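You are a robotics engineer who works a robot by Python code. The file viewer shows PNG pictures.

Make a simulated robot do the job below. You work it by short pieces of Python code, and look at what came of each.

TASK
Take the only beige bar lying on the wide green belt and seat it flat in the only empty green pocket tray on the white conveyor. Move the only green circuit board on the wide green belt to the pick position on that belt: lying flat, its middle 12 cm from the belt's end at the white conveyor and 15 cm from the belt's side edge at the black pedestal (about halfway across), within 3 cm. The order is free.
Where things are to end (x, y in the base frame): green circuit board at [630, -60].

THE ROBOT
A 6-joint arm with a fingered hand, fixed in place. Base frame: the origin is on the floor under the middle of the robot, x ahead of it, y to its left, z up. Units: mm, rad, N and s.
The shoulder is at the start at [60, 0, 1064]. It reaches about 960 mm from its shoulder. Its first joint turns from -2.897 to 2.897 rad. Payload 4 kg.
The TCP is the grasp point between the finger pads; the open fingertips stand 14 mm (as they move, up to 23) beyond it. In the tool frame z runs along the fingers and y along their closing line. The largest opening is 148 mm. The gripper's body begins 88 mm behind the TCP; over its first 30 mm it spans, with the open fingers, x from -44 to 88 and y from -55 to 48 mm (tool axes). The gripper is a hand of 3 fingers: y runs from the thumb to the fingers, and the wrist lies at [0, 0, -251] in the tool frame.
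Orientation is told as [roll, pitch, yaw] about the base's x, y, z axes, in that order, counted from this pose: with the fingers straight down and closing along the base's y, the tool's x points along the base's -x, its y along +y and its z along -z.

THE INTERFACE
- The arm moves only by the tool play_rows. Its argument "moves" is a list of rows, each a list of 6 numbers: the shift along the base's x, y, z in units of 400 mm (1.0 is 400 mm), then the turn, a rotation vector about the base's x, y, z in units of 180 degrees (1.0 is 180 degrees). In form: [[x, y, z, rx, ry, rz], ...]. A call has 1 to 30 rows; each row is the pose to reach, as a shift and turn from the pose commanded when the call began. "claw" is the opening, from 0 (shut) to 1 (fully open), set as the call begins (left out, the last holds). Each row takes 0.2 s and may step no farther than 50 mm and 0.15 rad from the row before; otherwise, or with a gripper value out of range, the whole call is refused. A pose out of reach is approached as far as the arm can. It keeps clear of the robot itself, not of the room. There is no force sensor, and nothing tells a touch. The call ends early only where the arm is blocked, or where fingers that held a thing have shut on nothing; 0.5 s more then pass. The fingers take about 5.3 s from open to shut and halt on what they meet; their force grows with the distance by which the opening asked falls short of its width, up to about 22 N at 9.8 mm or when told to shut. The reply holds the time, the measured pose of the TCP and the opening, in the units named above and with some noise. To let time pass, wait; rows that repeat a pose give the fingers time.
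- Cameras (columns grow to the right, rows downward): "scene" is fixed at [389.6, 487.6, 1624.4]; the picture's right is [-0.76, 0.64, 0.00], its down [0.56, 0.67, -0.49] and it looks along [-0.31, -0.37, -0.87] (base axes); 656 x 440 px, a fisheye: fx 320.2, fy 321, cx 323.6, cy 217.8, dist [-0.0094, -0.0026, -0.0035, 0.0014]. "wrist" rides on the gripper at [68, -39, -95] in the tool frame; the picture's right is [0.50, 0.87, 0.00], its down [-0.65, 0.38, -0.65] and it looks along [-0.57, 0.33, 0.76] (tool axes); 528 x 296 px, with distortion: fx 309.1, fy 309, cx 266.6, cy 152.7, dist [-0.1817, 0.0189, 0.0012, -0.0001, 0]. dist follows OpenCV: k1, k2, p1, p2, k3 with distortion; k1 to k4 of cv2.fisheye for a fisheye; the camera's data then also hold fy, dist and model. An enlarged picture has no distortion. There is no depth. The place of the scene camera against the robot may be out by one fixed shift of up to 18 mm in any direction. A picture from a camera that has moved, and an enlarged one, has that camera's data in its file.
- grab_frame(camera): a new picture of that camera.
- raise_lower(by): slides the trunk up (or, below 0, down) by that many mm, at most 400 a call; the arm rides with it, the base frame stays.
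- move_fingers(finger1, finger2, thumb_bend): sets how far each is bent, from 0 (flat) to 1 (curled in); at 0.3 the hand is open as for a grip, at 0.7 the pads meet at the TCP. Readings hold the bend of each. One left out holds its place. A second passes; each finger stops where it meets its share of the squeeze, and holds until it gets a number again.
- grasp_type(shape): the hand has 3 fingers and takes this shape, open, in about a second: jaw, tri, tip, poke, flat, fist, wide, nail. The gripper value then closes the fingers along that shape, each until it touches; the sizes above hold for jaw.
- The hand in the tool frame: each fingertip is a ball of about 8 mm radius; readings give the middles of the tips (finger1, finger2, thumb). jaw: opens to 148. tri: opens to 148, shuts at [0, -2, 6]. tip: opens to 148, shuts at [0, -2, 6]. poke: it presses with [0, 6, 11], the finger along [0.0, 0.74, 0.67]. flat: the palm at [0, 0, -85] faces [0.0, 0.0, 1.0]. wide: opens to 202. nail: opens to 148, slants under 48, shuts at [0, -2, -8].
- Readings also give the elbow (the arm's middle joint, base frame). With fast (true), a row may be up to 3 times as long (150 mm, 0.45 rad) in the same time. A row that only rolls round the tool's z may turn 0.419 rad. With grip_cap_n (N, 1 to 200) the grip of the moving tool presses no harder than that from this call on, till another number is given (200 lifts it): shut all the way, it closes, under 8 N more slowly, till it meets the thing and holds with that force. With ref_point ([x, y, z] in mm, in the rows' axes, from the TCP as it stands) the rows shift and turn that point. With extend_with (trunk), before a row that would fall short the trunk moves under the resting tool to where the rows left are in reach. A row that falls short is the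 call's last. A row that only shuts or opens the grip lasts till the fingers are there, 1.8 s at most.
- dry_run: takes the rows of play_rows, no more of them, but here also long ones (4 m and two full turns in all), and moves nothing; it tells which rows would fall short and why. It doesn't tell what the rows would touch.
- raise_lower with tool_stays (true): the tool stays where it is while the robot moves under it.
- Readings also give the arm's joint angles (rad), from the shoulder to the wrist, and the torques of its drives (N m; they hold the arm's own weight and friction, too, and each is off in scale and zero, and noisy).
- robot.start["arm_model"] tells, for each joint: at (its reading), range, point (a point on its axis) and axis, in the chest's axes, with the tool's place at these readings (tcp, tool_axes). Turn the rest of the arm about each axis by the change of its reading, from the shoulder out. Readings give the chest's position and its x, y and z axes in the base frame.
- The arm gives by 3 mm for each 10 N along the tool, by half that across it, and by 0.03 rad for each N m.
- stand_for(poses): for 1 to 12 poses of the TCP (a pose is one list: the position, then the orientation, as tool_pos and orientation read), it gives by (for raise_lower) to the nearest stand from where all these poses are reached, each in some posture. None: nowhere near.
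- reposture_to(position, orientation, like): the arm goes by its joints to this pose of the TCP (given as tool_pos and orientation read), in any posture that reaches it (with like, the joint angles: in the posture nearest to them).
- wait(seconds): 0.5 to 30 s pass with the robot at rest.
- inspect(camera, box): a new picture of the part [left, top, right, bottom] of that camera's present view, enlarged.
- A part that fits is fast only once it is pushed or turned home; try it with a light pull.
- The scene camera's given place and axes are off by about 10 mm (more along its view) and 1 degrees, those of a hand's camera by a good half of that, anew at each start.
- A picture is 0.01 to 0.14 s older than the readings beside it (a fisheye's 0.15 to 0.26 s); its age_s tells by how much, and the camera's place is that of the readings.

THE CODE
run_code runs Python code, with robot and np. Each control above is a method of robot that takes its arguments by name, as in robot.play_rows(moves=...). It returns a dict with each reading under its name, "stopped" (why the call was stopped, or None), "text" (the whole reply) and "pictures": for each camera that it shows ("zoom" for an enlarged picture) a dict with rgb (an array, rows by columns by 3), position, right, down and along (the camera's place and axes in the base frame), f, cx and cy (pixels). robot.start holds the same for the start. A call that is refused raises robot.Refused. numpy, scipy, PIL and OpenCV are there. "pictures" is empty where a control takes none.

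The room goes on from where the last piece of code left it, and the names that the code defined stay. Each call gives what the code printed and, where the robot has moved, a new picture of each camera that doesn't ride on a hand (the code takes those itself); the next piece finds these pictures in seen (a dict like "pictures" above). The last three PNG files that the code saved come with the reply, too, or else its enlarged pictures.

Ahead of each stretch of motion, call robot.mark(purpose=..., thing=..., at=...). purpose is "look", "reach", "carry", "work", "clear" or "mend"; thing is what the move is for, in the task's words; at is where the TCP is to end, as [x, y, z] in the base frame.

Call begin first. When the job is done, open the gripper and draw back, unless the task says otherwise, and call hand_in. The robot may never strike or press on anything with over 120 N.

Request:
begin()

```text
The code runs in /workdir/runs/start0.
time_s: 0.0
tool_pos: [382.3, 55.8, 1212.6]
orientation: [0.001, 0.001, -0.002]
gripper_width: 147.8
shape: jaw
bend: [0.3, 0.3, 0.3]
fingertips: [[70.6, 40.7, 5.9], [-71.2, 40.6, 5.7], [-1.0, -81.9, 5.6]]
joint angles: [-0.171, -0.061, 0.0, 1.733, -0.548, 1.772, -1.948]
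joint torques: [0.51, -7.34, -0.16, -6.91, -0.02, 0.04, 0.06]
elbow: [71.9, 1.2, 1457.6]
trunk travel left (down, up): [-495.0, 95.0]
chest position: [0.1, 0.3, 1064.0]
chest axes: [[1.0, 0.0, 0.0001], [0.0, 1.0, -0.0005], [-0.0001, 0.0005, 1.0]]
at 0 s; pictures: scene
```

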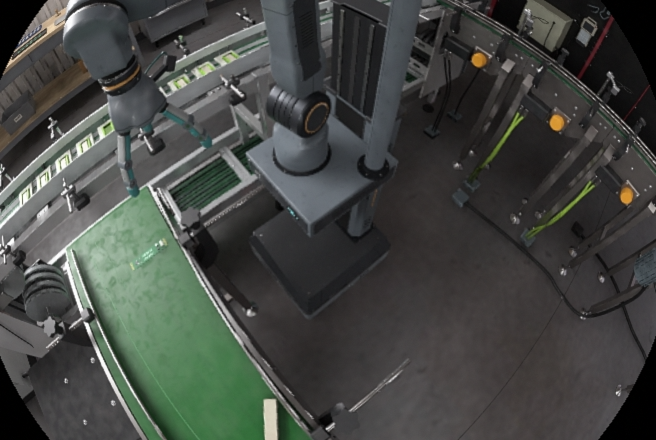

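```python
from PIL import Image
import cv2
s=robot.start
print(s.keys())
print(s['arm_model'])
p=s['pictures']['scene']
print({k:v for k,v in p.items() if k!='rgb'})
w=robot.grab_frame(camera='wrist')
pw=w['pictures']['wrist']
print({k:v for k,v in pw.items() if k!='rgb'})
Image.fromarray(pw['rgb']).resize((1056,592),Image.LANCZOS).save('w.png')
Image.fromarray(p['rgb']).resize((1640,1100),Image.LANCZOS).save('s.png')
```

```text
dict_keys(['stopped', 'text', 'time_s', 'tool_pos', 'orientation', 'gripper_width', 'shape', 'bend', 'fingertips', 'joint angles', 'joint torques', 'elbow', 'trunk travel left (down, up)', 'chest position', 'chest axes', 'pictures', 'arm_model'])
{'at': [-0.17087, -0.06161, 0.0, 1.73311, -0.54821, 1.77116, -1.94814], 'range': [[-2.86234, 2.86234], [-1.46608, 2.05949], [0.0, 0.0], [0.03491, 2.56563], [-2.86234, 2.86234], [-2.86234, 2.86234], [-3.00197, 3.00197]], 'point': [[60.1, -0.4, -165.5], [60.1, -0.5, 0.5], [53.0, -1.8, 117.9], [73.3, 1.6, 394.2], [174.9, 19.1, 421.6], [382.8, 55.0, 400.3], [382.9, 55.1, 330.3]], 'axis': [[-0.0001, 0.0005, -1.0], [-0.1701, 0.9854, 0.0005], [0.0, 0.0, 0.0], [-0.1701, 0.9854, 0.0005], [0.9804, 0.1693, -0.1005], [0.32, 0.8054, -0.499], [0.0002, 0.0014, -1.0]], 'slides': [False, False, False, False, False, False, False], 'tcp': [382.9, 55.4, 149.6], 'tool_axes': [[-1.0, 0.0009, -0.0002], [0.0009, 1.0, 0.0014], [0.0002, 0.0014, -1.0]]}
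{'position': array([ 389.6,  487.6, 1624.4]), 'right': array([-0.7646,  0.6446,  0.    ]), 'down': array([ 0.5632,  0.668 , -0.4864]), 'along': array([-0.3135, -0.3718, -0.8738]), 'f': 320.2, 'cx': 323.6, 'cy': 217.8, 'fy': 321.0, 'dist': array([-0.0094, -0.0026, -0.0035,  0.0014]), 'model': 'fisheye', 'age_s': 0.171}
{'position': array([ 315.6,   17.3, 1308.5]), 'right': array([-4.988e-01,  8.667e-01, -5.000e-04]), 'down': array([0.6556, 0.3776, 0.6539]), 'along': array([ 0.567 ,  0.3258, -0.7566]), 'f': 309.1, 'cx': 266.6, 'cy': 152.7, 'fy': 309.0, 'dist': array([-1.817e-01,  1.890e-02,  1.200e-03, -1.000e-04,  0.000e+00]), 'model': 'radial', 'age_s': 0.102}
at 0 s; pictures: w.png, s.png
```

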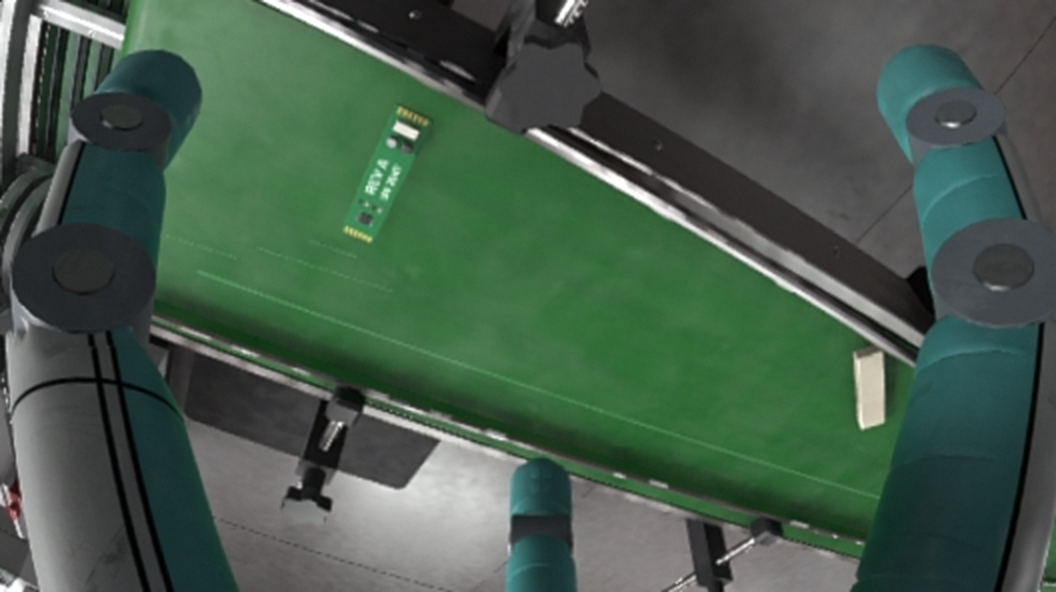

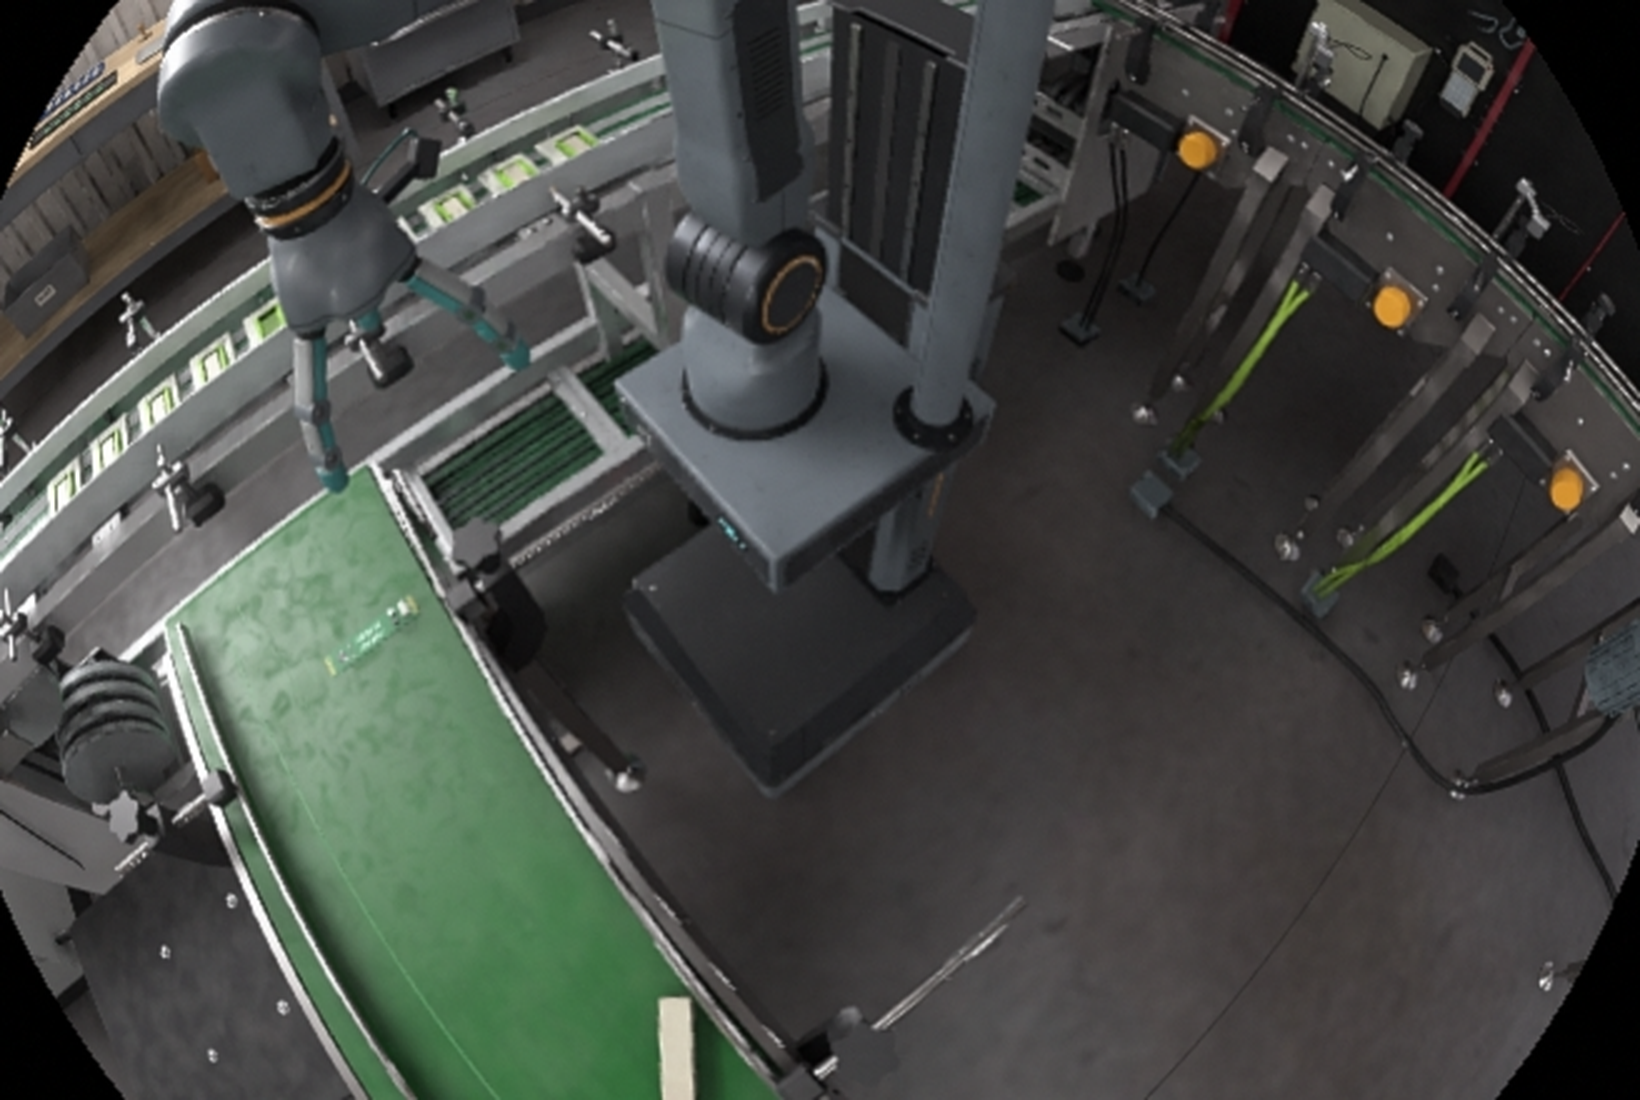

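```python
def zoom(cam,box,name):
    r=robot.inspect(camera=cam,box=box)
    z=r['pictures']['zoom']
    Image.fromarray(z['rgb']).save(name)
    print(name,z['rgb'].shape,{k:v for k,v in z.items() if k!='rgb'})
    return z
z1=zoom('scene',[0,90,150,230],'z1.png')
z2=zoom('scene',[110,220,190,290],'z2.png')
z3=zoom('scene',[235,380,305,440],'z3.png')
```

```text
z1.png (656, 656, 3) {'position': array([ 389.6,  487.6, 1624.4]), 'right': array([-0.7646,  0.6446,  0.    ]), 'down': array([ 0.5632,  0.668 , -0.4864]), 'along': array([-0.3135, -0.3718, -0.8738]), 'f': 522.9, 'cx': 972.2, 'cy': 503.2, 'age_s': 0.171}
z2.png (656, 656, 3) {'position': array([ 389.6,  487.6, 1624.4]), 'right': array([-0.7646,  0.6446,  0.    ]), 'down': array([ 0.5632,  0.668 , -0.4864]), 'along': array([-0.3135, -0.3718, -0.8738]), 'f': 1786.2, 'cx': 1449.1, 'cy': 77.3, 'age_s': 0.171}
z3.png (656, 656, 3) {'position': array([ 389.6,  487.6, 1624.4]), 'right': array([-0.7646,  0.6446,  0.    ]), 'down': array([ 0.5632,  0.668 , -0.4864]), 'along': array([-0.3135, -0.3718, -0.8738]), 'f': 2115.7, 'cx': 761.7, 'cy': -1176.0, 'age_s': 0.171}
at 0 s; pictures: z1.png, z2.png, z3.png
```

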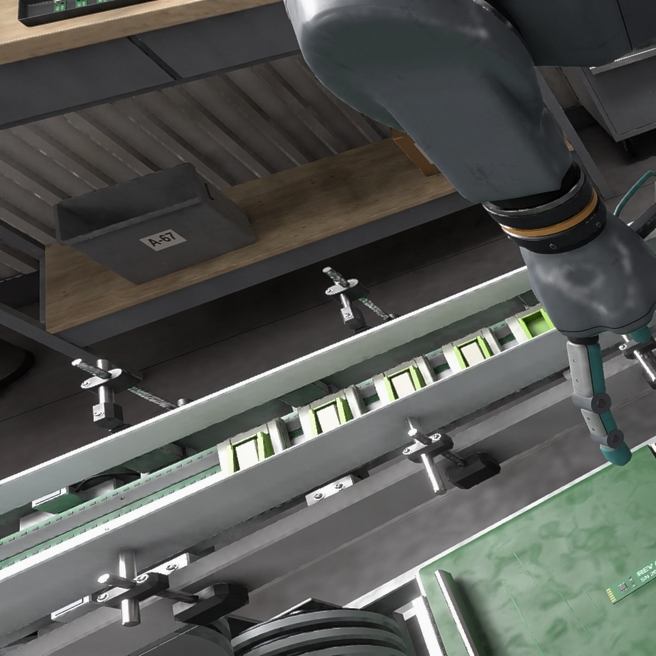

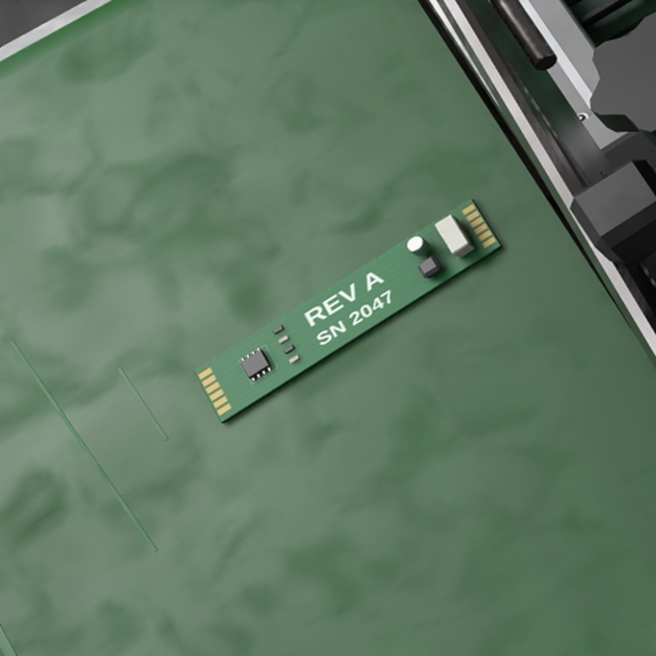

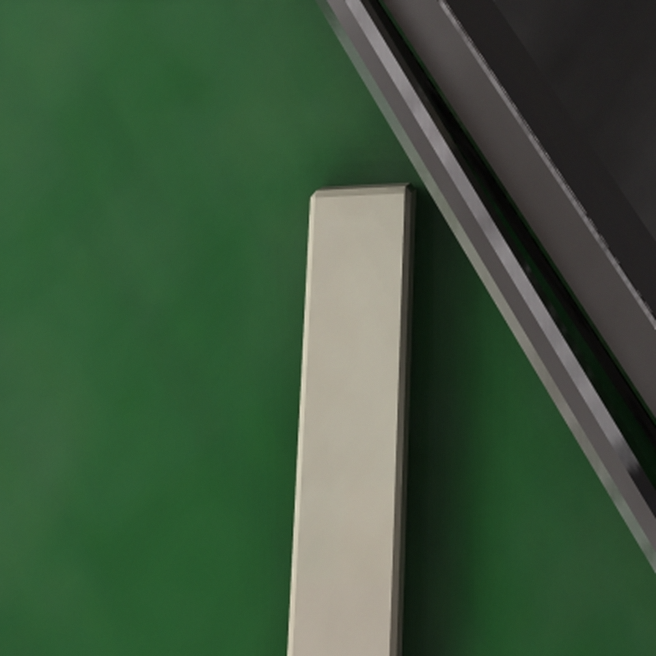

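```python
z4=zoom('scene',[70,110,125,160],'z4.png')
z5=zoom('wrist',[150,40,240,130],'z5.png')
z6=zoom('wrist',[400,160,470,230],'z6.png')
```

```text
z4.png (656, 656, 3) {'position': array([ 389.6,  487.6, 1624.4]), 'right': array([-0.7646,  0.6446,  0.    ]), 'down': array([ 0.5632,  0.668 , -0.4864]), 'along': array([-0.3135, -0.3718, -0.8738]), 'f': 1824.0, 'cx': 1984.2, 'cy': 941.5, 'age_s': 0.171}
z5.png (296, 528, 3) {'position': array([ 315.6,   17.3, 1308.5]), 'right': array([-4.988e-01,  8.667e-01, -5.000e-04]), 'down': array([0.6556, 0.3776, 0.6539]), 'along': array([ 0.567 ,  0.3258, -0.7566]), 'f': 946.1, 'cx': 493.5, 'cy': 365.6, 'age_s': 0.102}
z6.png (296, 528, 3) {'position': array([ 315.6,   17.3, 1308.5]), 'right': array([-4.988e-01,  8.667e-01, -5.000e-04]), 'down': array([0.6556, 0.3776, 0.6539]), 'along': array([ 0.567 ,  0.3258, -0.7566]), 'f': 1165.5, 'cx': -425.5, 'cy': -28.3, 'age_s': 0.102}
at 0 s; pictures: z4.png, z5.png, z6.png
```

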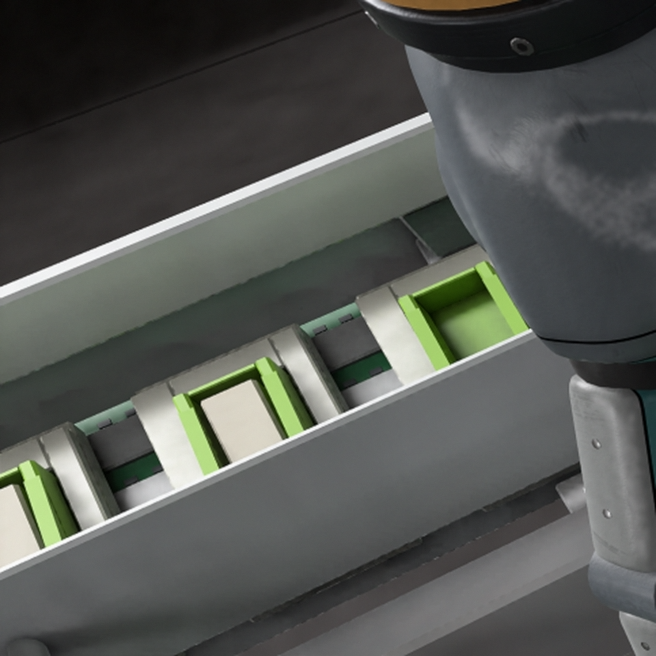

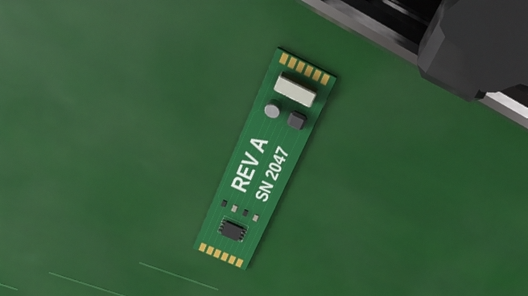

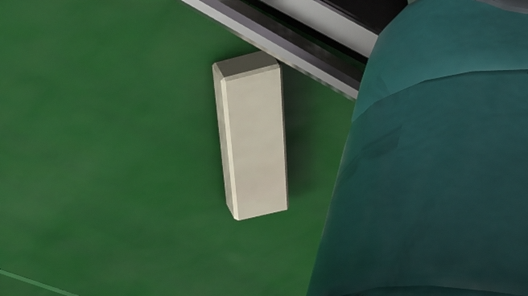

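```python
def ray(p,u,v):
    f=p['f'];fy=p.get('fy',f)
    if 'dist' in p and p.get('model'):
        K=np.array([[f,0,p['cx']],[0,fy,p['cy']],[0,0,1.]])
        pt=np.array([[[u,v]]],float)
        if p['model']=='fisheye': x,y=cv2.fisheye.undistortPoints(pt,K,np.array(p['dist']))[0,0]
        else: x,y=cv2.undistortPointsIter(pt,K,np.array(p['dist']),None,None,(3,100,1e-9))[0,0]
    else:
        x=(u-p['cx'])/f;y=(v-p['cy'])/fy
    d=x*np.array(p['right'])+y*np.array(p['down'])+np.array(p['along'])
    return np.array(p['position'],float),d/np.linalg.norm(d)
def onz(p,u,v,z):
    o,d=ray(p,u,v); return o+d*(z-o[2])/d[2]
def tri(*rs):
    A=np.zeros((3,3));b=np.zeros(3)
    for o,d in rs:
        M=np.eye(3)-np.outer(d,d);A+=M;b+=M@o
    X=np.linalg.solve(A,b)
    return X,[np.linalg.norm(np.cross(X-o,d)) for o,d in rs]
def proj(p,X):
    X=np.atleast_2d(X)-np.array(p['position'])
    c=np.stack([X@p['right'],X@p['down'],X@p['along']],1)
    f=p['f'];fy=p.get('fy',f)
    K=np.array([[f,0,p['cx']],[0,fy,p['cy']],[0,0,1.]])
    if 'dist' in p and p.get('model'):
        if p['model']=='fisheye': return cv2.fisheye.projectPoints(c[None],np.zeros(3),np.zeros(3),K,np.array(p['dist']))[0][0]
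        return cv2.projectPoints(c,np.zeros(3),np.zeros(3),K,np.array(p['dist']))[0][:,0]
    return np.stack([c[:,0]/c[:,2]*f+p['cx'],c[:,1]/c[:,2]*fy+p['cy']],1)
np.set_printoptions(precision=1,suppress=True)
S=[(473,198),(502,247),(223,421),(194,372)];W=[(279,47),(338,76),(246,270),(194,249)]
B=[]
for a,b in zip(S,W):
    X,e=tri(ray(z2,*a),ray(z5,*b));B.append(X);print(X,np.array(e))
B=np.array(B);print(B.mean(0),[np.linalg.norm(B[i]-B[(i+1)%4]) for i in range(4)])
for a,b in zip([(316,196),(405,193)],[(226,81),(279,66)]):
    X,e=tri(ray(z3,*a),ray(z6,*b));print(X,np.array(e))
```

```text
[480.4  14.1 982.5] [11.1 11.1]
[481.8  37.3 977.8] [10.9 10.9]
[591.6  36.7 971.4] [15.1 15.1]
[591.7  12.8 973. ] [15.6 15.6]
[536.4  25.2 976.2] [np.float64(23.689749117716122), np.float64(109.97217361894216), np.float64(23.93461270708864), np.float64(111.71396710624585)]
[501.8 447.7 954.4] [7.8 7.8]
[484.1 462.  952.7] [7.3 7.3]
at 0 s; pictures: none, as the robot has not moved
```

```python
from scipy.spatial.transform import Rotation as Rot
R0=np.diag([-1.,1,-1])
def Rtool(rpy): return Rot.from_euler('xyz',rpy).as_matrix()@R0
def tipsW(r): return np.array(r['tool_pos'])+np.array(r['fingertips'])@Rtool(r['orientation']).T
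print(tipsW(s), proj(p,tipsW(s)), proj(pw,tipsW(s)))
z7=zoom('scene',[110,110,220,210],'z7.png')
def mark(z,P,name,rad=None,scale=1):
    im=z['rgb'].copy()
    if scale!=1: im=cv2.resize(im,None,fx=scale,fy=scale,interpolation=cv2.INTER_CUBIC)
    for X,q in zip(np.atleast_2d(P),proj(z,P)):
        r_=2 if rad is None else rad*z['f']/((X-z['position'])@z['along'])
        q=(q+.5)*scale-.5
        cv2.circle(im,(int(q[0]*16),int(q[1]*16)),int(r_*16*scale),(255,0,0),1,cv2.LINE_AA,4)
    Image.fromarray(im).save(name)
mark(z7,tipsW(s),'z7.png',8)
z8=zoom('wrist',[0,0,528,296],'z8.png')
mark(pw,tipsW(s),'z8.png',8,2)
z9=zoom('scene',[50,170,200,300],'z9.png')
```

```text
[[ 311.8   96.6 1206.8]
 [ 453.6   96.3 1206.9]
 [ 383.1  -26.1 1206.9]] [[214.3 159.8]
 [147.9 204.8]
 [157.6 144.5]] [[459.9  46.3]
 [266.  243.3]
 [ 72.5  48. ]]
z7.png (656, 656, 3) {'position': array([ 389.6,  487.6, 1624.4]), 'right': array([-0.8,  0.6,  0. ]), 'down': array([ 0.6,  0.7, -0.5]), 'along': array([-0.3, -0.4, -0.9]), 'f': 1313.4, 'cx': 1096.5, 'cy': 620.4, 'age_s': 0.171}
z8.png (296, 528, 3) {'position': array([ 315.6,   17.3, 1308.5]), 'right': array([-0.5,  0.9, -0. ]), 'down': array([0.7, 0.4, 0.7]), 'along': array([ 0.6,  0.3, -0.8]), 'f': 224.9, 'cx': 268.7, 'cy': 154.3, 'age_s': 0.102}
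z9.png (656, 656, 3) {'position': array([ 389.6,  487.6, 1624.4]), 'right': array([-0.8,  0.6,  0. ]), 'down': array([ 0.6,  0.7, -0.5]), 'along': array([-0.3, -0.4, -0.9]), 'f': 816.7, 'cx': 988.6, 'cy': 263.8, 'age_s': 0.171}
at 0 s; pictures: z7.png, z8.png, z9.png
```

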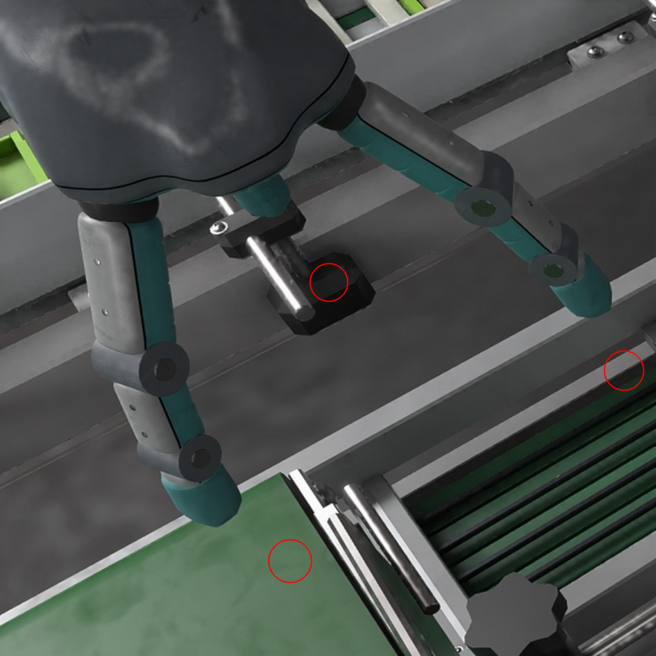

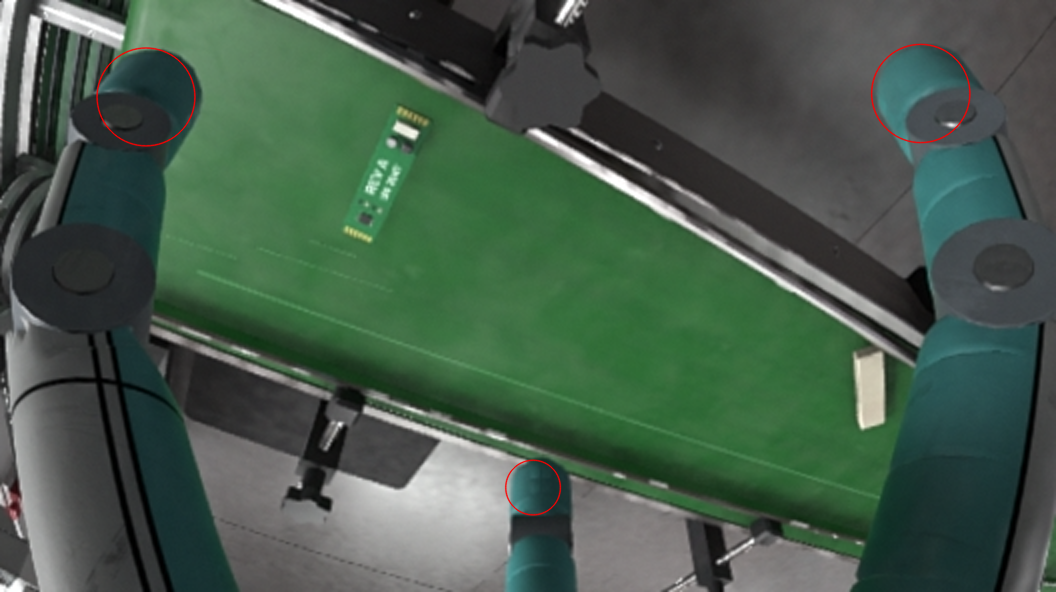

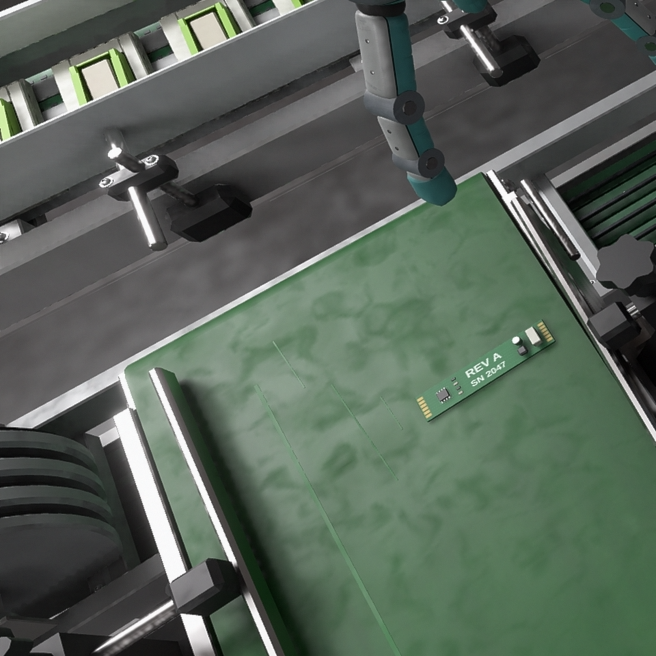

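```python
from scipy.optimize import least_squares
def camR(p): 
    M=np.stack([p['right'],p['down'],p['along']],1); U,_,V=np.linalg.svd(M); return U@V
def is_scene(p): return abs(p['position'][2]-1624.4)<0.5 and abs(p['position'][0]-389.6)<.5
CAL=np.zeros(12)
def cor(p,cal=None):
    cal=CAL if cal is None else cal
    c=cal[:6] if is_scene(p) else cal[6:12]
    R=camR(p); q=dict(p); q['position']=np.array(p['position'])+R@c[:3]
    R2=R@Rot.from_rotvec(np.radians(c[3:])).as_matrix()
    q['right'],q['down'],q['along']=R2.T
    return q
known=[] # (pic, X, uv, sigma px)
for X,uv in zip(tipsW(s),[(587,295),(215,502),(268,197)]): known.append((z7,X,uv,3))
for X,uv in zip(tipsW(s),[(925,94),(540,487),(152,99)]): known.append((pw,X,np.array(uv)/2-.25,2))
obs={} # name -> list (pic,uv,sigma)
for i,(a,b) in enumerate(zip(S,W)): obs['b%d'%i]=[(z2,a,2),(z5,b,2)]
obs['bar0']=[(z3,(316,196),2),(z6,(226,81),2)]
obs['bar1']=[(z3,(405,193),2),(z6,(279,66),2)]
extra=lambda P:[(P['b%d'%i][2]-P['b0'][2])/0.3 for i in (1,2,3)]+[(P['bar0'][2]-P['bar1'][2])/.3]
def BA():
    global CAL,PT
    names=list(obs)
    x0=np.concatenate([CAL]+[tri(*[ray(cor(p_),*uv) for p_,uv,_ in obs[n]])[0] for n in names])
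    def res(x):
        cal=x[:12];r=list(cal/np.array([13,13,16,.7,.7,.7,3,3,4,.4,.4,.4]))
        for p_,X,uv,sg in known: r+=list((proj(cor(p_,cal),X)[0]-uv)/sg)
        P={n:x[12+3*i:15+3*i] for i,n in enumerate(names)}
        for n in names:
            for p_,uv,sg in obs[n]: r+=list((proj(cor(p_,cal),P[n])[0]-uv)/sg)
        return np.array(r+list(extra(P)))
    o=least_squares(res,x0)
    CAL=o.x[:12];PT={n:o.x[12+3*i:15+3*i] for i,n in enumerate(names)}
    sd=np.sqrt(np.diag(np.linalg.inv(o.jac.T@o.jac)))
    print('cal',np.round(CAL,2).tolist(),'\nsd',sd[:12],'cost',o.cost,'n',len(o.fun)-len(o.x))
    for i,n in enumerate(names): print(n,PT[n],sd[12+3*i:15+3*i])
    return o
o=BA();print(o.fun)
zb=PT['b0'][2]-1.6
for uv in [(125,372),(484,172),(385,656)]: print(onz(cor(z9),*uv,zb))
zt=PT['bar0'][2]
for uv in [(226,81),(279,66),(287,209),(238,219)]: print(onz(cor(z6),*uv,zt))
```

```text
cal [-4.68, 9.76, 42.9, -0.73, 0.36, -0.7, -0.74, -0.4, -0.44, -0.12, -0.31, 0.15] 
sd [3.  4.7 4.7 0.5 0.3 0.3 1.  0.8 0.8 0.3 0.3 0.2] cost 7.935286626767671 n 22
b0 [487.5  15.7 944.9] [2.2 1.8 4.6]
b1 [487.6  41.2 944.8] [2.2 1.7 4.6]
b2 [596.4  41.3 944.9] [3.3 2.  4.6]
b3 [597.3  16.5 944.9] [3.3 2.1 4.6]
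bar0 [497.7 447.5 952.6] [2.6 4.2 5.1]
bar1 [480.3 461.  952.5] [2.5 4.4 5.1]
[-0.4  0.8  2.7 -1.   0.5 -1.  -0.2 -0.1 -0.1 -0.3 -0.8  0.4  0.2  0.8
 -0.1 -1.3 -0.4  0.6  0.1 -0.1 -0.3 -0.1  0.2 -0.  -0.1  0.4 -0.  -0.4
 -0.  -0.6  0.2  0.5  0.1  0.1 -0.1 -0.1  0.2  0.1 -0.2  0.1  0.1  0.1
 -0.3 -0.4 -0.1 -0.1  0.2  0.4 -0.2  0.   0.   0.1]
[ 770.9 -156.8  943.3]
[ 463.1 -161.3  943.3]
[685.9 186.5 943.3]
[497.9 448.1 952.6]
[480.1 460.4 952.6]
[545.3 547.3 952.6]
[562.7 533.  952.6]
at 0 s; pictures: none, as the robot has not moved
```

```python
za=zoom('scene',[10,150,65,210],'za.png')
zb_=zoom('scene',[150,40,250,110],'zb.png')
zc=zoom('scene',[92,113,120,141],'zc.png')
```

```text
za.png (656, 656, 3) {'position': array([ 389.6,  487.6, 1624.4]), 'right': array([-0.8,  0.6,  0. ]), 'down': array([ 0.6,  0.7, -0.5]), 'along': array([-0.3, -0.4, -0.9]), 'f': 1260.3, 'cx': 1991.5, 'cy': 562.6, 'age_s': 0.171}
zb.png (656, 656, 3) {'position': array([ 389.6,  487.6, 1624.4]), 'right': array([-0.8,  0.6,  0. ]), 'down': array([ 0.6,  0.7, -0.5]), 'along': array([-0.3, -0.4, -0.9]), 'f': 1461.0, 'cx': 1012.3, 'cy': 1105.3, 'age_s': 0.171}
zc.png (656, 656, 3) {'position': array([ 389.6,  487.6, 1624.4]), 'right': array([-0.8,  0.6,  0. ]), 'down': array([ 0.6,  0.7, -0.5]), 'along': array([-0.3, -0.4, -0.9]), 'f': 2447.2, 'cx': 2406.8, 'cy': 1196.5, 'age_s': 0.171}
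at 0 s; pictures: za.png, zb.png, zc.png
```

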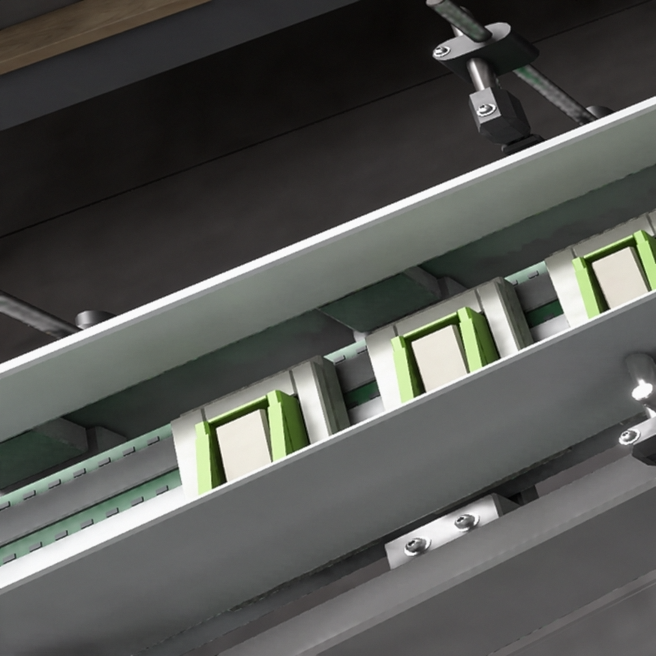

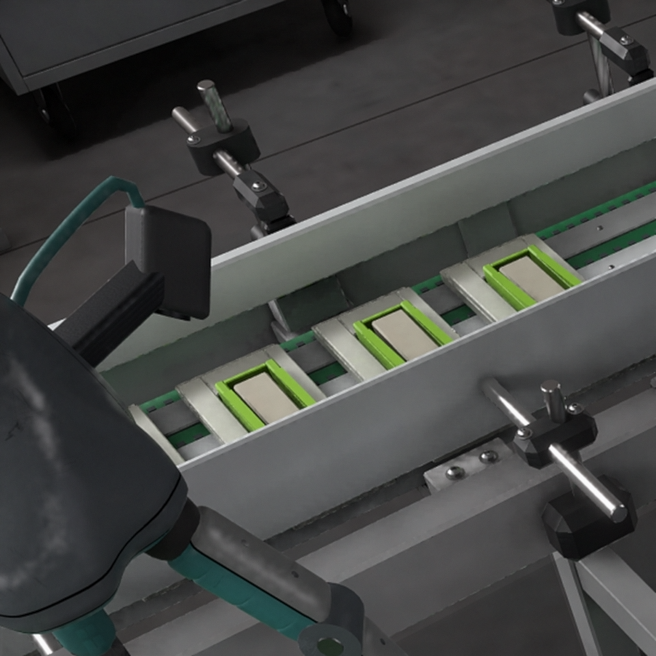

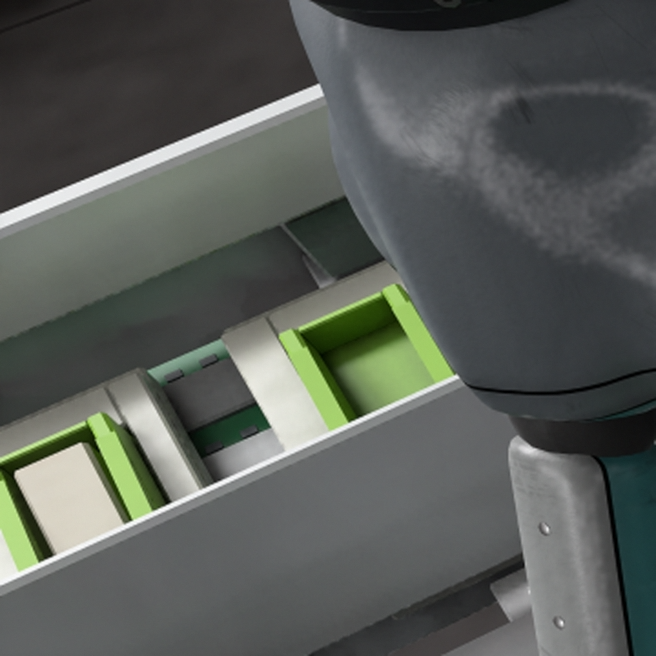

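```python
for z in (900,940,980,1020):
    a=onz(cor(zc),15,470,z);b=onz(cor(zc),88,442,z)
    print(z,a,b,np.linalg.norm(a-b), onz(cor(zc),343,314,z))
print(robot.stand_for(poses=[[542,29,944,0,0,0],[630,-60,944,0,0,0],[521,497,950,0,0,0.925],[520,-400,950,0,0,1.571],[520,-400,1100,0,0,1.571]])['text'])
print(robot.stand_for(poses=[[542,29,944,0,0,0],[630,-60,944,0,0,0],[521,497,950,0,0,0.925-3.1416],[520,-400,950,0,0,-1.571],[520,-400,1100,0,0,-1.571]])['text'])
ps=np.array([robot.grab_frame(camera='wrist').get('tool_pos',[np.nan]*3) for i in range(5)]);print(ps)
print(w['text'])
```

```text
900 [ 635.7 -603.2  900. ] [ 610.7 -601.2  900. ] 25.02549121480786 [ 515.  -610.8  900. ]
940 [ 621.  -539.9  940. ] [ 597.5 -538.1  940. ] 23.55809065685388 [ 507.4 -547.2  940. ]
980 [ 606.3 -476.7  980. ] [ 584.3 -475.   980. ] 22.090690098900005 [ 499.8 -483.5  980. ]
1020 [ 591.6 -413.5 1020. ] [ 571.  -411.9 1020. ] 20.623289540946008 [ 492.2 -419.8 1020. ]
by: None
by: None
[[nan nan nan]
 [nan nan nan]
 [nan nan nan]
 [nan nan nan]
 [nan nan nan]]
taken
at 0 s; pictures: scene
```

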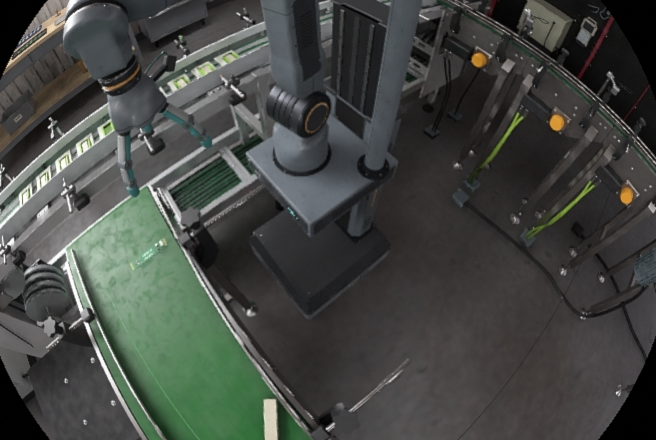

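```python
for ps in [[542,29,944,0,0,0],[630,-60,944,0,0,0],[521,497,950,0,0,0.925],[521,497,950,0,0,0.925-3.1416],[520,-400,950,0,0,1.571],[520,-400,1100,0,0,1.571],[505,-490,950,0,0,1.571],[505,-490,1060,0,0,1.571],[505,-490,950,0,0,-1.571],[505,-490,1060,0,0,-1.571],[515,-550,910,0,0,1.571],[515,-550,910,0,0,-1.571]]:
    print(ps,robot.stand_for(poses=[ps])['text'])
```

```text
[542, 29, 944, 0, 0, 0] by: 0.0
[630, -60, 944, 0, 0, 0] by: 0.0
[521, 497, 950, 0, 0, 0.925] by: None
[521, 497, 950, 0, 0, -2.2165999999999997] by: None
[520, -400, 950, 0, 0, 1.571] by: 0.0
[520, -400, 1100, 0, 0, 1.571] by: None
[505, -490, 950, 0, 0, 1.571] by: None
[505, -490, 1060, 0, 0, 1.571] by: None
[505, -490, 950, 0, 0, -1.571] by: None
[505, -490, 1060, 0, 0, -1.571] by: None
[515, -550, 910, 0, 0, 1.571] by: None
[515, -550, 910, 0, 0, -1.571] by: None
at 0 s; pictures: scene
```

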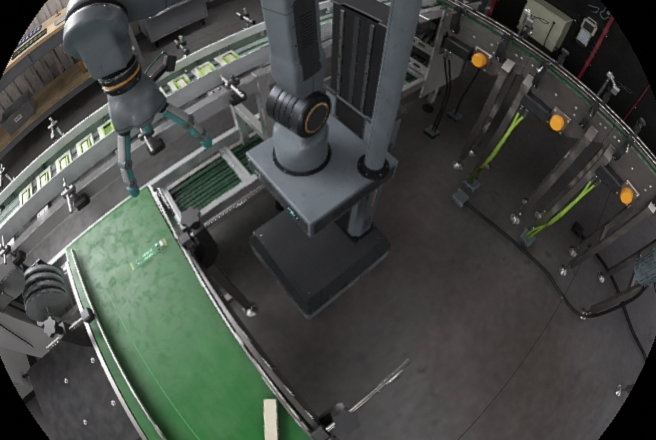

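```python
cmdP=np.array([382.7,55.7,1213.2]); cmdR=Rtool([0.001,0.0005,-0.001])
def rows_for(poses):
    return [list((P-cmdP)/400)+list(Rot.from_matrix(R@cmdR.T).as_rotvec()/np.pi) for P,R in poses]
def show(r):
    for k in ['stopped','time_s','tool_pos','orientation','gripper_width','bend','fingertips','joint angles','joint torques','chest position']: print(k,r.get(k))
def play(poses,**kw):
    global cmdP,cmdR,last
    r=robot.play_rows(moves=[[float(v) for v in row] for row in rows_for(poses)],**kw)
    last=r
    if r['stopped']: print('STOPPED',r['text'])
    cmdP,cmdR=np.array(poses[-1][0],float),poses[-1][1]
    return r
def path(ctrl,R1=None,step=40,rstep=0.13,n=None,rv=None):
    # Bezier from the commanded pose through control points, eased at both ends
    R1=cmdR if R1 is None else R1
    C=np.array([cmdP]+[np.array(c,float) for c in ctrl])
    t=np.linspace(0,1,400);Q=np.repeat(C[None],400,0)
    while Q.shape[1]>1: Q=Q[:,:-1]*(1-t)[:,None,None]+Q[:,1:]*t[:,None,None]
    Q=Q[:,0];L=np.r_[0,np.cumsum(np.linalg.norm(np.diff(Q,axis=0),axis=1))]
    rv=Rot.from_matrix(R1@cmdR.T).as_rotvec() if rv is None else rv
    if n is None: n=int(np.ceil(max(L[-1]/step,np.linalg.norm(rv)/rstep)))+2
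    wgt=np.minimum(1,np.minimum(np.arange(1,n+1),np.arange(n,0,-1))/3);u=np.cumsum(wgt)/wgt.sum()
    return [(np.array([np.interp(a*L[-1],L,Q[:,k]) for k in range(3)]),Rot.from_rotvec(rv*a).as_matrix()@cmdR) for a in u]
tgt=[542,31,1015]
robot.mark(purpose='reach',thing='green circuit board',at=[542,31,948])
r=robot.grasp_type(shape='nail');show(r)
r=play(path([[530,33,1150],tgt],Rtool([0,0,0]),n=16),claw=0.26);show(r)
r1=r
w1=robot.grab_frame(camera='wrist')['pictures']['wrist']
mark(cor(w1),np.array([PT['b%d'%i] for i in range(4)]),'w1.png',None,2)
```

```text
stopped None
time_s 0.9
tool_pos [382.3, 55.8, 1212.6]
orientation [0.001, 0.001, -0.002]
gripper_width 147.8
bend [0.3, 0.3, 0.3]
fingertips [[70.6, 40.7, 5.9], [-71.2, 40.6, 5.7], [-1.0, -81.9, 5.6]]
joint angles [-0.171, -0.061, 0.0, 1.733, -0.548, 1.772, -1.948]
joint torques [0.42, -7.41, -0.21, -7.0, -0.01, 0.04, 0.05]
chest position [0.1, 0.3, 1064.0]
stopped None
time_s 5.4
tool_pos [541.5, 30.8, 1016.0]
orientation [0.001, 0.001, -0.002]
gripper_width 37.9
bend [0.64, 0.64, 0.53]
fingertips [[22.6, 12.8, -8.0], [-22.3, 13.5, -7.9], [0.7, -27.6, -7.6]]
joint angles [-0.065, 0.433, 0.0, 1.707, -0.321, 1.173, -1.827]
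joint torques [0.76, -16.74, -0.19, -6.64, -0.05, 0.14, 0.01]
chest position [0.7, 1.0, 1063.6]
at 5 s; pictures: scene, w1.png
```

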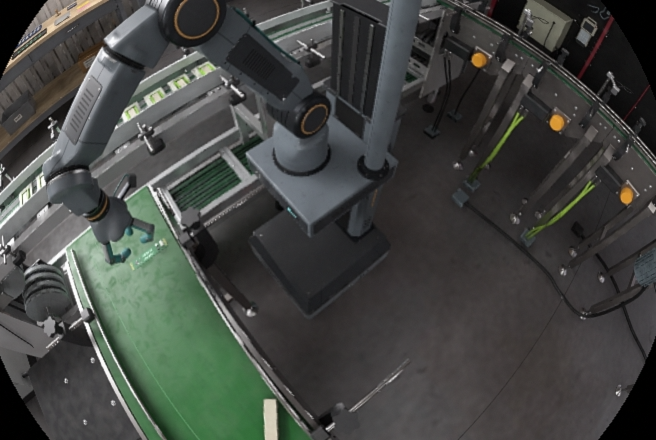

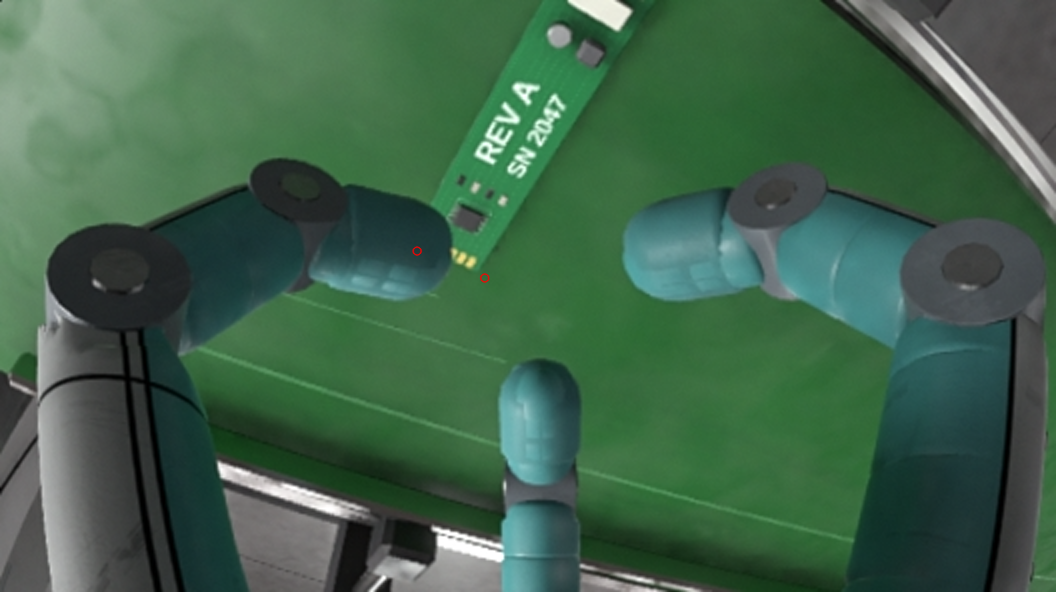

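```python
y1=zoom('wrist',[200,0,340,140],'y1.png')
y2=zoom('scene',[95,205,175,285],'y2.png')
mark(cor(y2),tipsW(r1),'y2.png',8)
Image.fromarray(y1['rgb']).resize((1584,888),Image.LANCZOS).save('y1.png')
mark(cor(w1),tipsW(r1),'w1.png',8,2)
```

```text
y1.png (296, 528, 3) {'position': array([ 473.2,   -7.6, 1111.2]), 'right': array([-0.5,  0.9, -0. ]), 'down': array([0.7, 0.4, 0.7]), 'along': array([ 0.6,  0.3, -0.8]), 'f': 609.6, 'cx': 256.5, 'cy': 321.1, 'age_s': 0.106}
y2.png (656, 656, 3) {'position': array([ 389.6,  487.6, 1624.4]), 'right': array([-0.8,  0.6,  0. ]), 'down': array([ 0.6,  0.7, -0.5]), 'along': array([-0.3, -0.4, -0.9]), 'f': 1683.9, 'cx': 1501.4, 'cy': 148.8, 'age_s': 0.175}
at 5 s; pictures: y2.png, y1.png, w1.png
```

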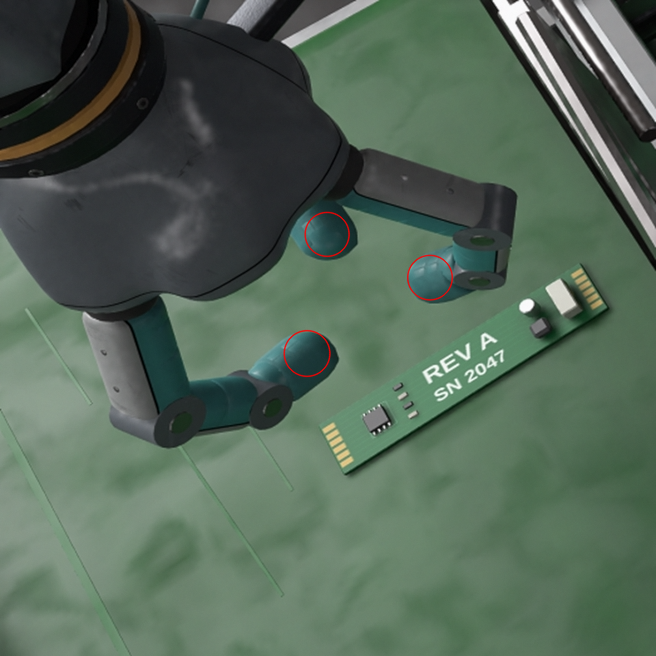

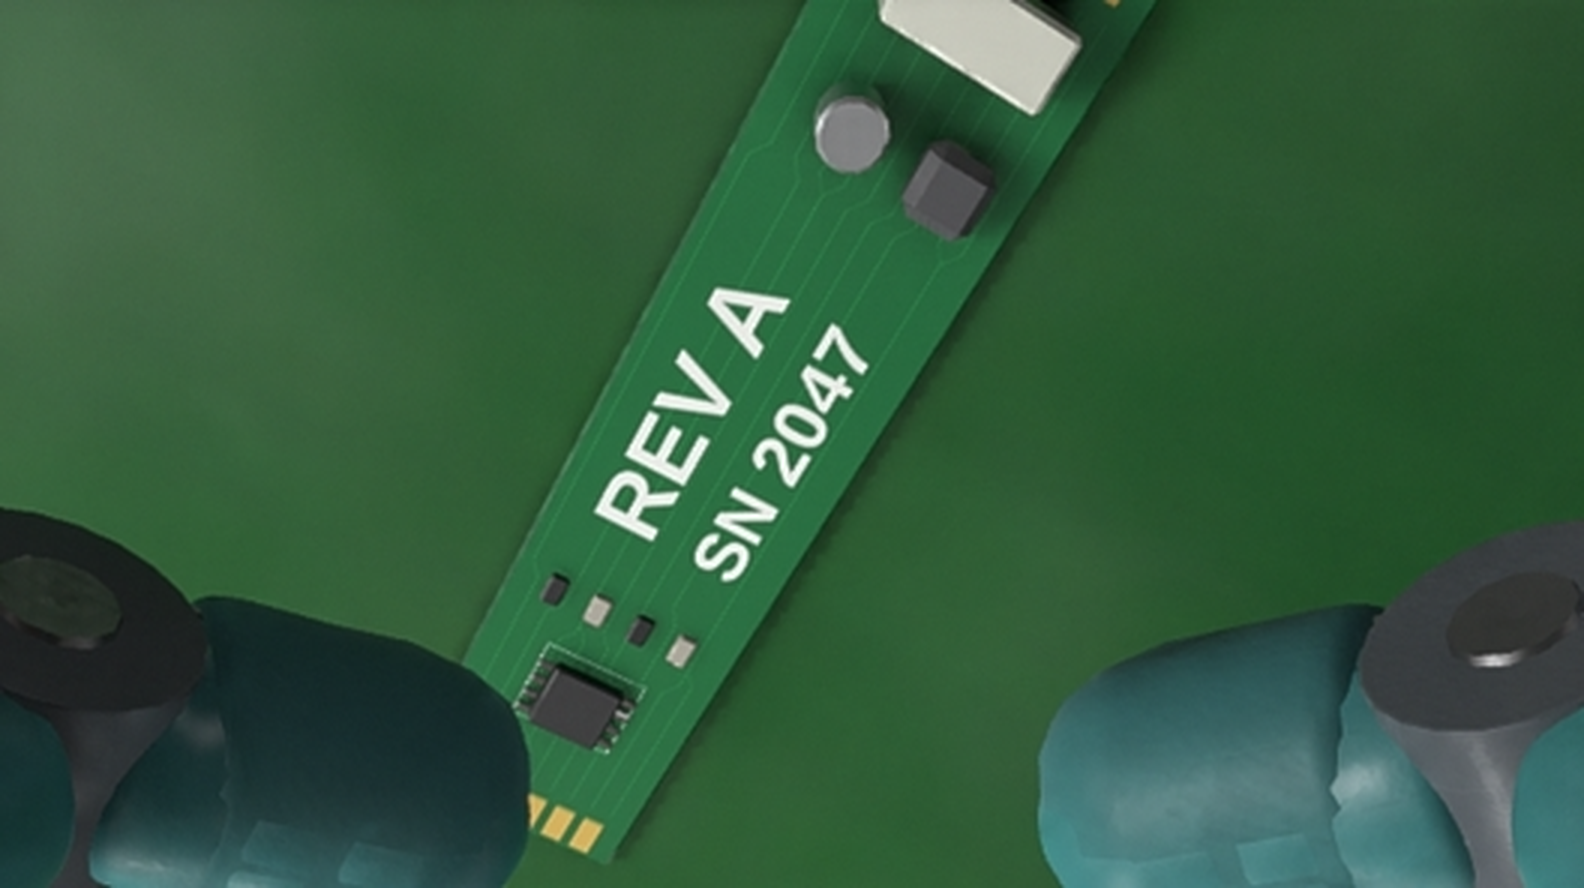

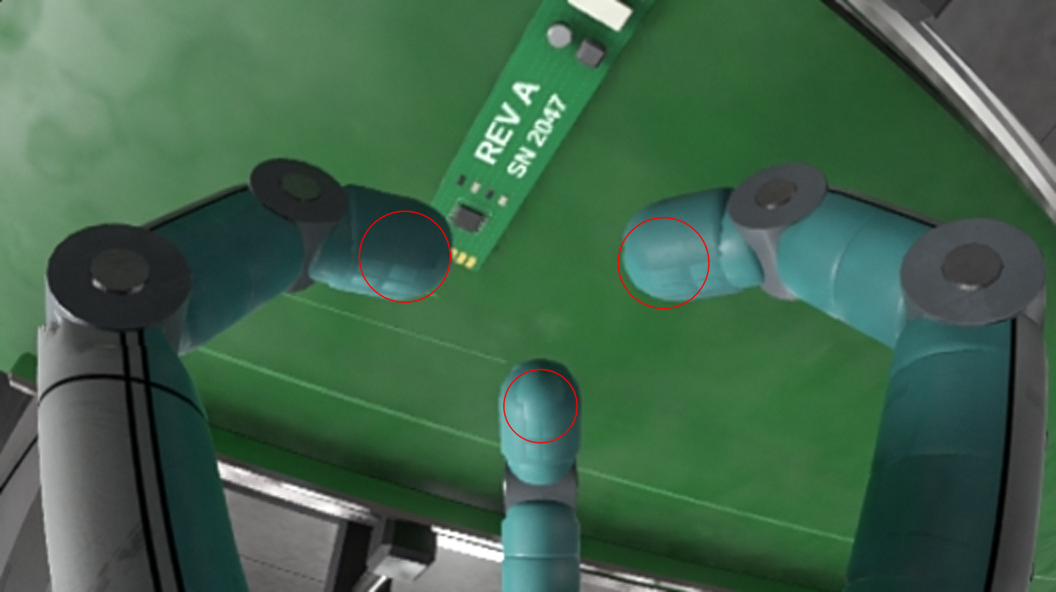

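```python
def ortho(p,x0,x1,y0,y1_,z,res=0.2):
    xs=np.arange(x0,x1,res);ys=np.arange(y1_,y0,-res)
    X,Y=np.meshgrid(xs,ys);P=np.stack([X.ravel(),Y.ravel(),np.full(X.size,z)],1)
    q=proj(cor(p),P).astype(np.float32).reshape(X.shape+(2,))
    return cv2.remap(p['rgb'],q[...,0],q[...,1],cv2.INTER_CUBIC)
def match(pa,pb,X,h=7,srch=8,res=0.1):
    a=ortho(pa,X[0]-h,X[0]+h,X[1]-h,X[1]+h,X[2],res)[...,0].astype(np.float32)
    b=ortho(pb,X[0]-h-srch,X[0]+h+srch,X[1]-h-srch,X[1]+h+srch,X[2],res)[...,0].astype(np.float32)
    m=cv2.matchTemplate(b,a,cv2.TM_CCOEFF_NORMED);_,sc,_,l=cv2.minMaxLoc(m)
    Xb=np.array([X[0]+l[0]*res-srch,X[1]-(l[1]*res-srch),X[2]])
    return proj(cor(pa),X)[0],proj(cor(pb),Xb)[0],sc
for i,uv in enumerate([(780,340),(740,420),(670,520)]):
    X=onz(cor(y1),uv[0]/3,uv[1]/3,944.9)
    a,b,sc=match(y1,z5,X);_,c,sc2=match(y1,z2,X);print(sc,sc2)
    obs['t%d'%i]=[(y1,a,1),(z5,b,1),(z2,c,1)]
obs['b2'].append((y1,(612/3-.33,864/3-.33),1.5))
for X,uv in zip(tipsW(r1),[(432,279),(310,355),(329,235)]): known.append((y2,X,uv,3))
extra=lambda P:[(P[n][2]-P['b0'][2])/0.2 for n in ('b1','b2','b3','t0','t1','t2')]+[(P['bar0'][2]-P['bar1'][2])/.3]
o=BA()
zB=PT['t1'][2]
Image.fromarray(np.vstack([ortho(q,475,615,5,55,zB,0.15) for q in (y1,z5,z2)])).save('o.png')
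```

```text
0.9781810641288757 0.9683789014816284
0.9756715893745422 0.9672703742980957
0.980556070804596 0.9749362468719482
cal [-5.37, 10.84, 42.78, -0.67, 0.39, -0.56, -0.25, 0.6, -0.48, 0.21, -0.62, 0.17] 
sd [2.2 3.3 3.1 0.3 0.2 0.2 0.6 0.5 0.8 0.1 0.1 0.2] cost 10.457134670423443 n 42
b0 [487.8  13.5 942.9] [0.8 0.8 1.2]
b1 [487.9  39.2 942.9] [0.8 0.8 1.2]
b2 [596.8  38.9 942.9] [0.9 0.6 1.2]
b3 [597.9  13.9 942.9] [0.9 0.8 1.2]
bar0 [499.3 446.7 948.8] [1.6 1.9 2.2]
bar1 [481.8 460.3 948.8] [1.6 2.  2.2]
t0 [532.6  25.4 942.9] [0.6 0.5 1.2]
t1 [541.5  25.9 942.9] [0.6 0.5 1.2]
t2 [554.4  24.8 942.9] [0.7 0.5 1.2]
at 5 s; pictures: o.png
```

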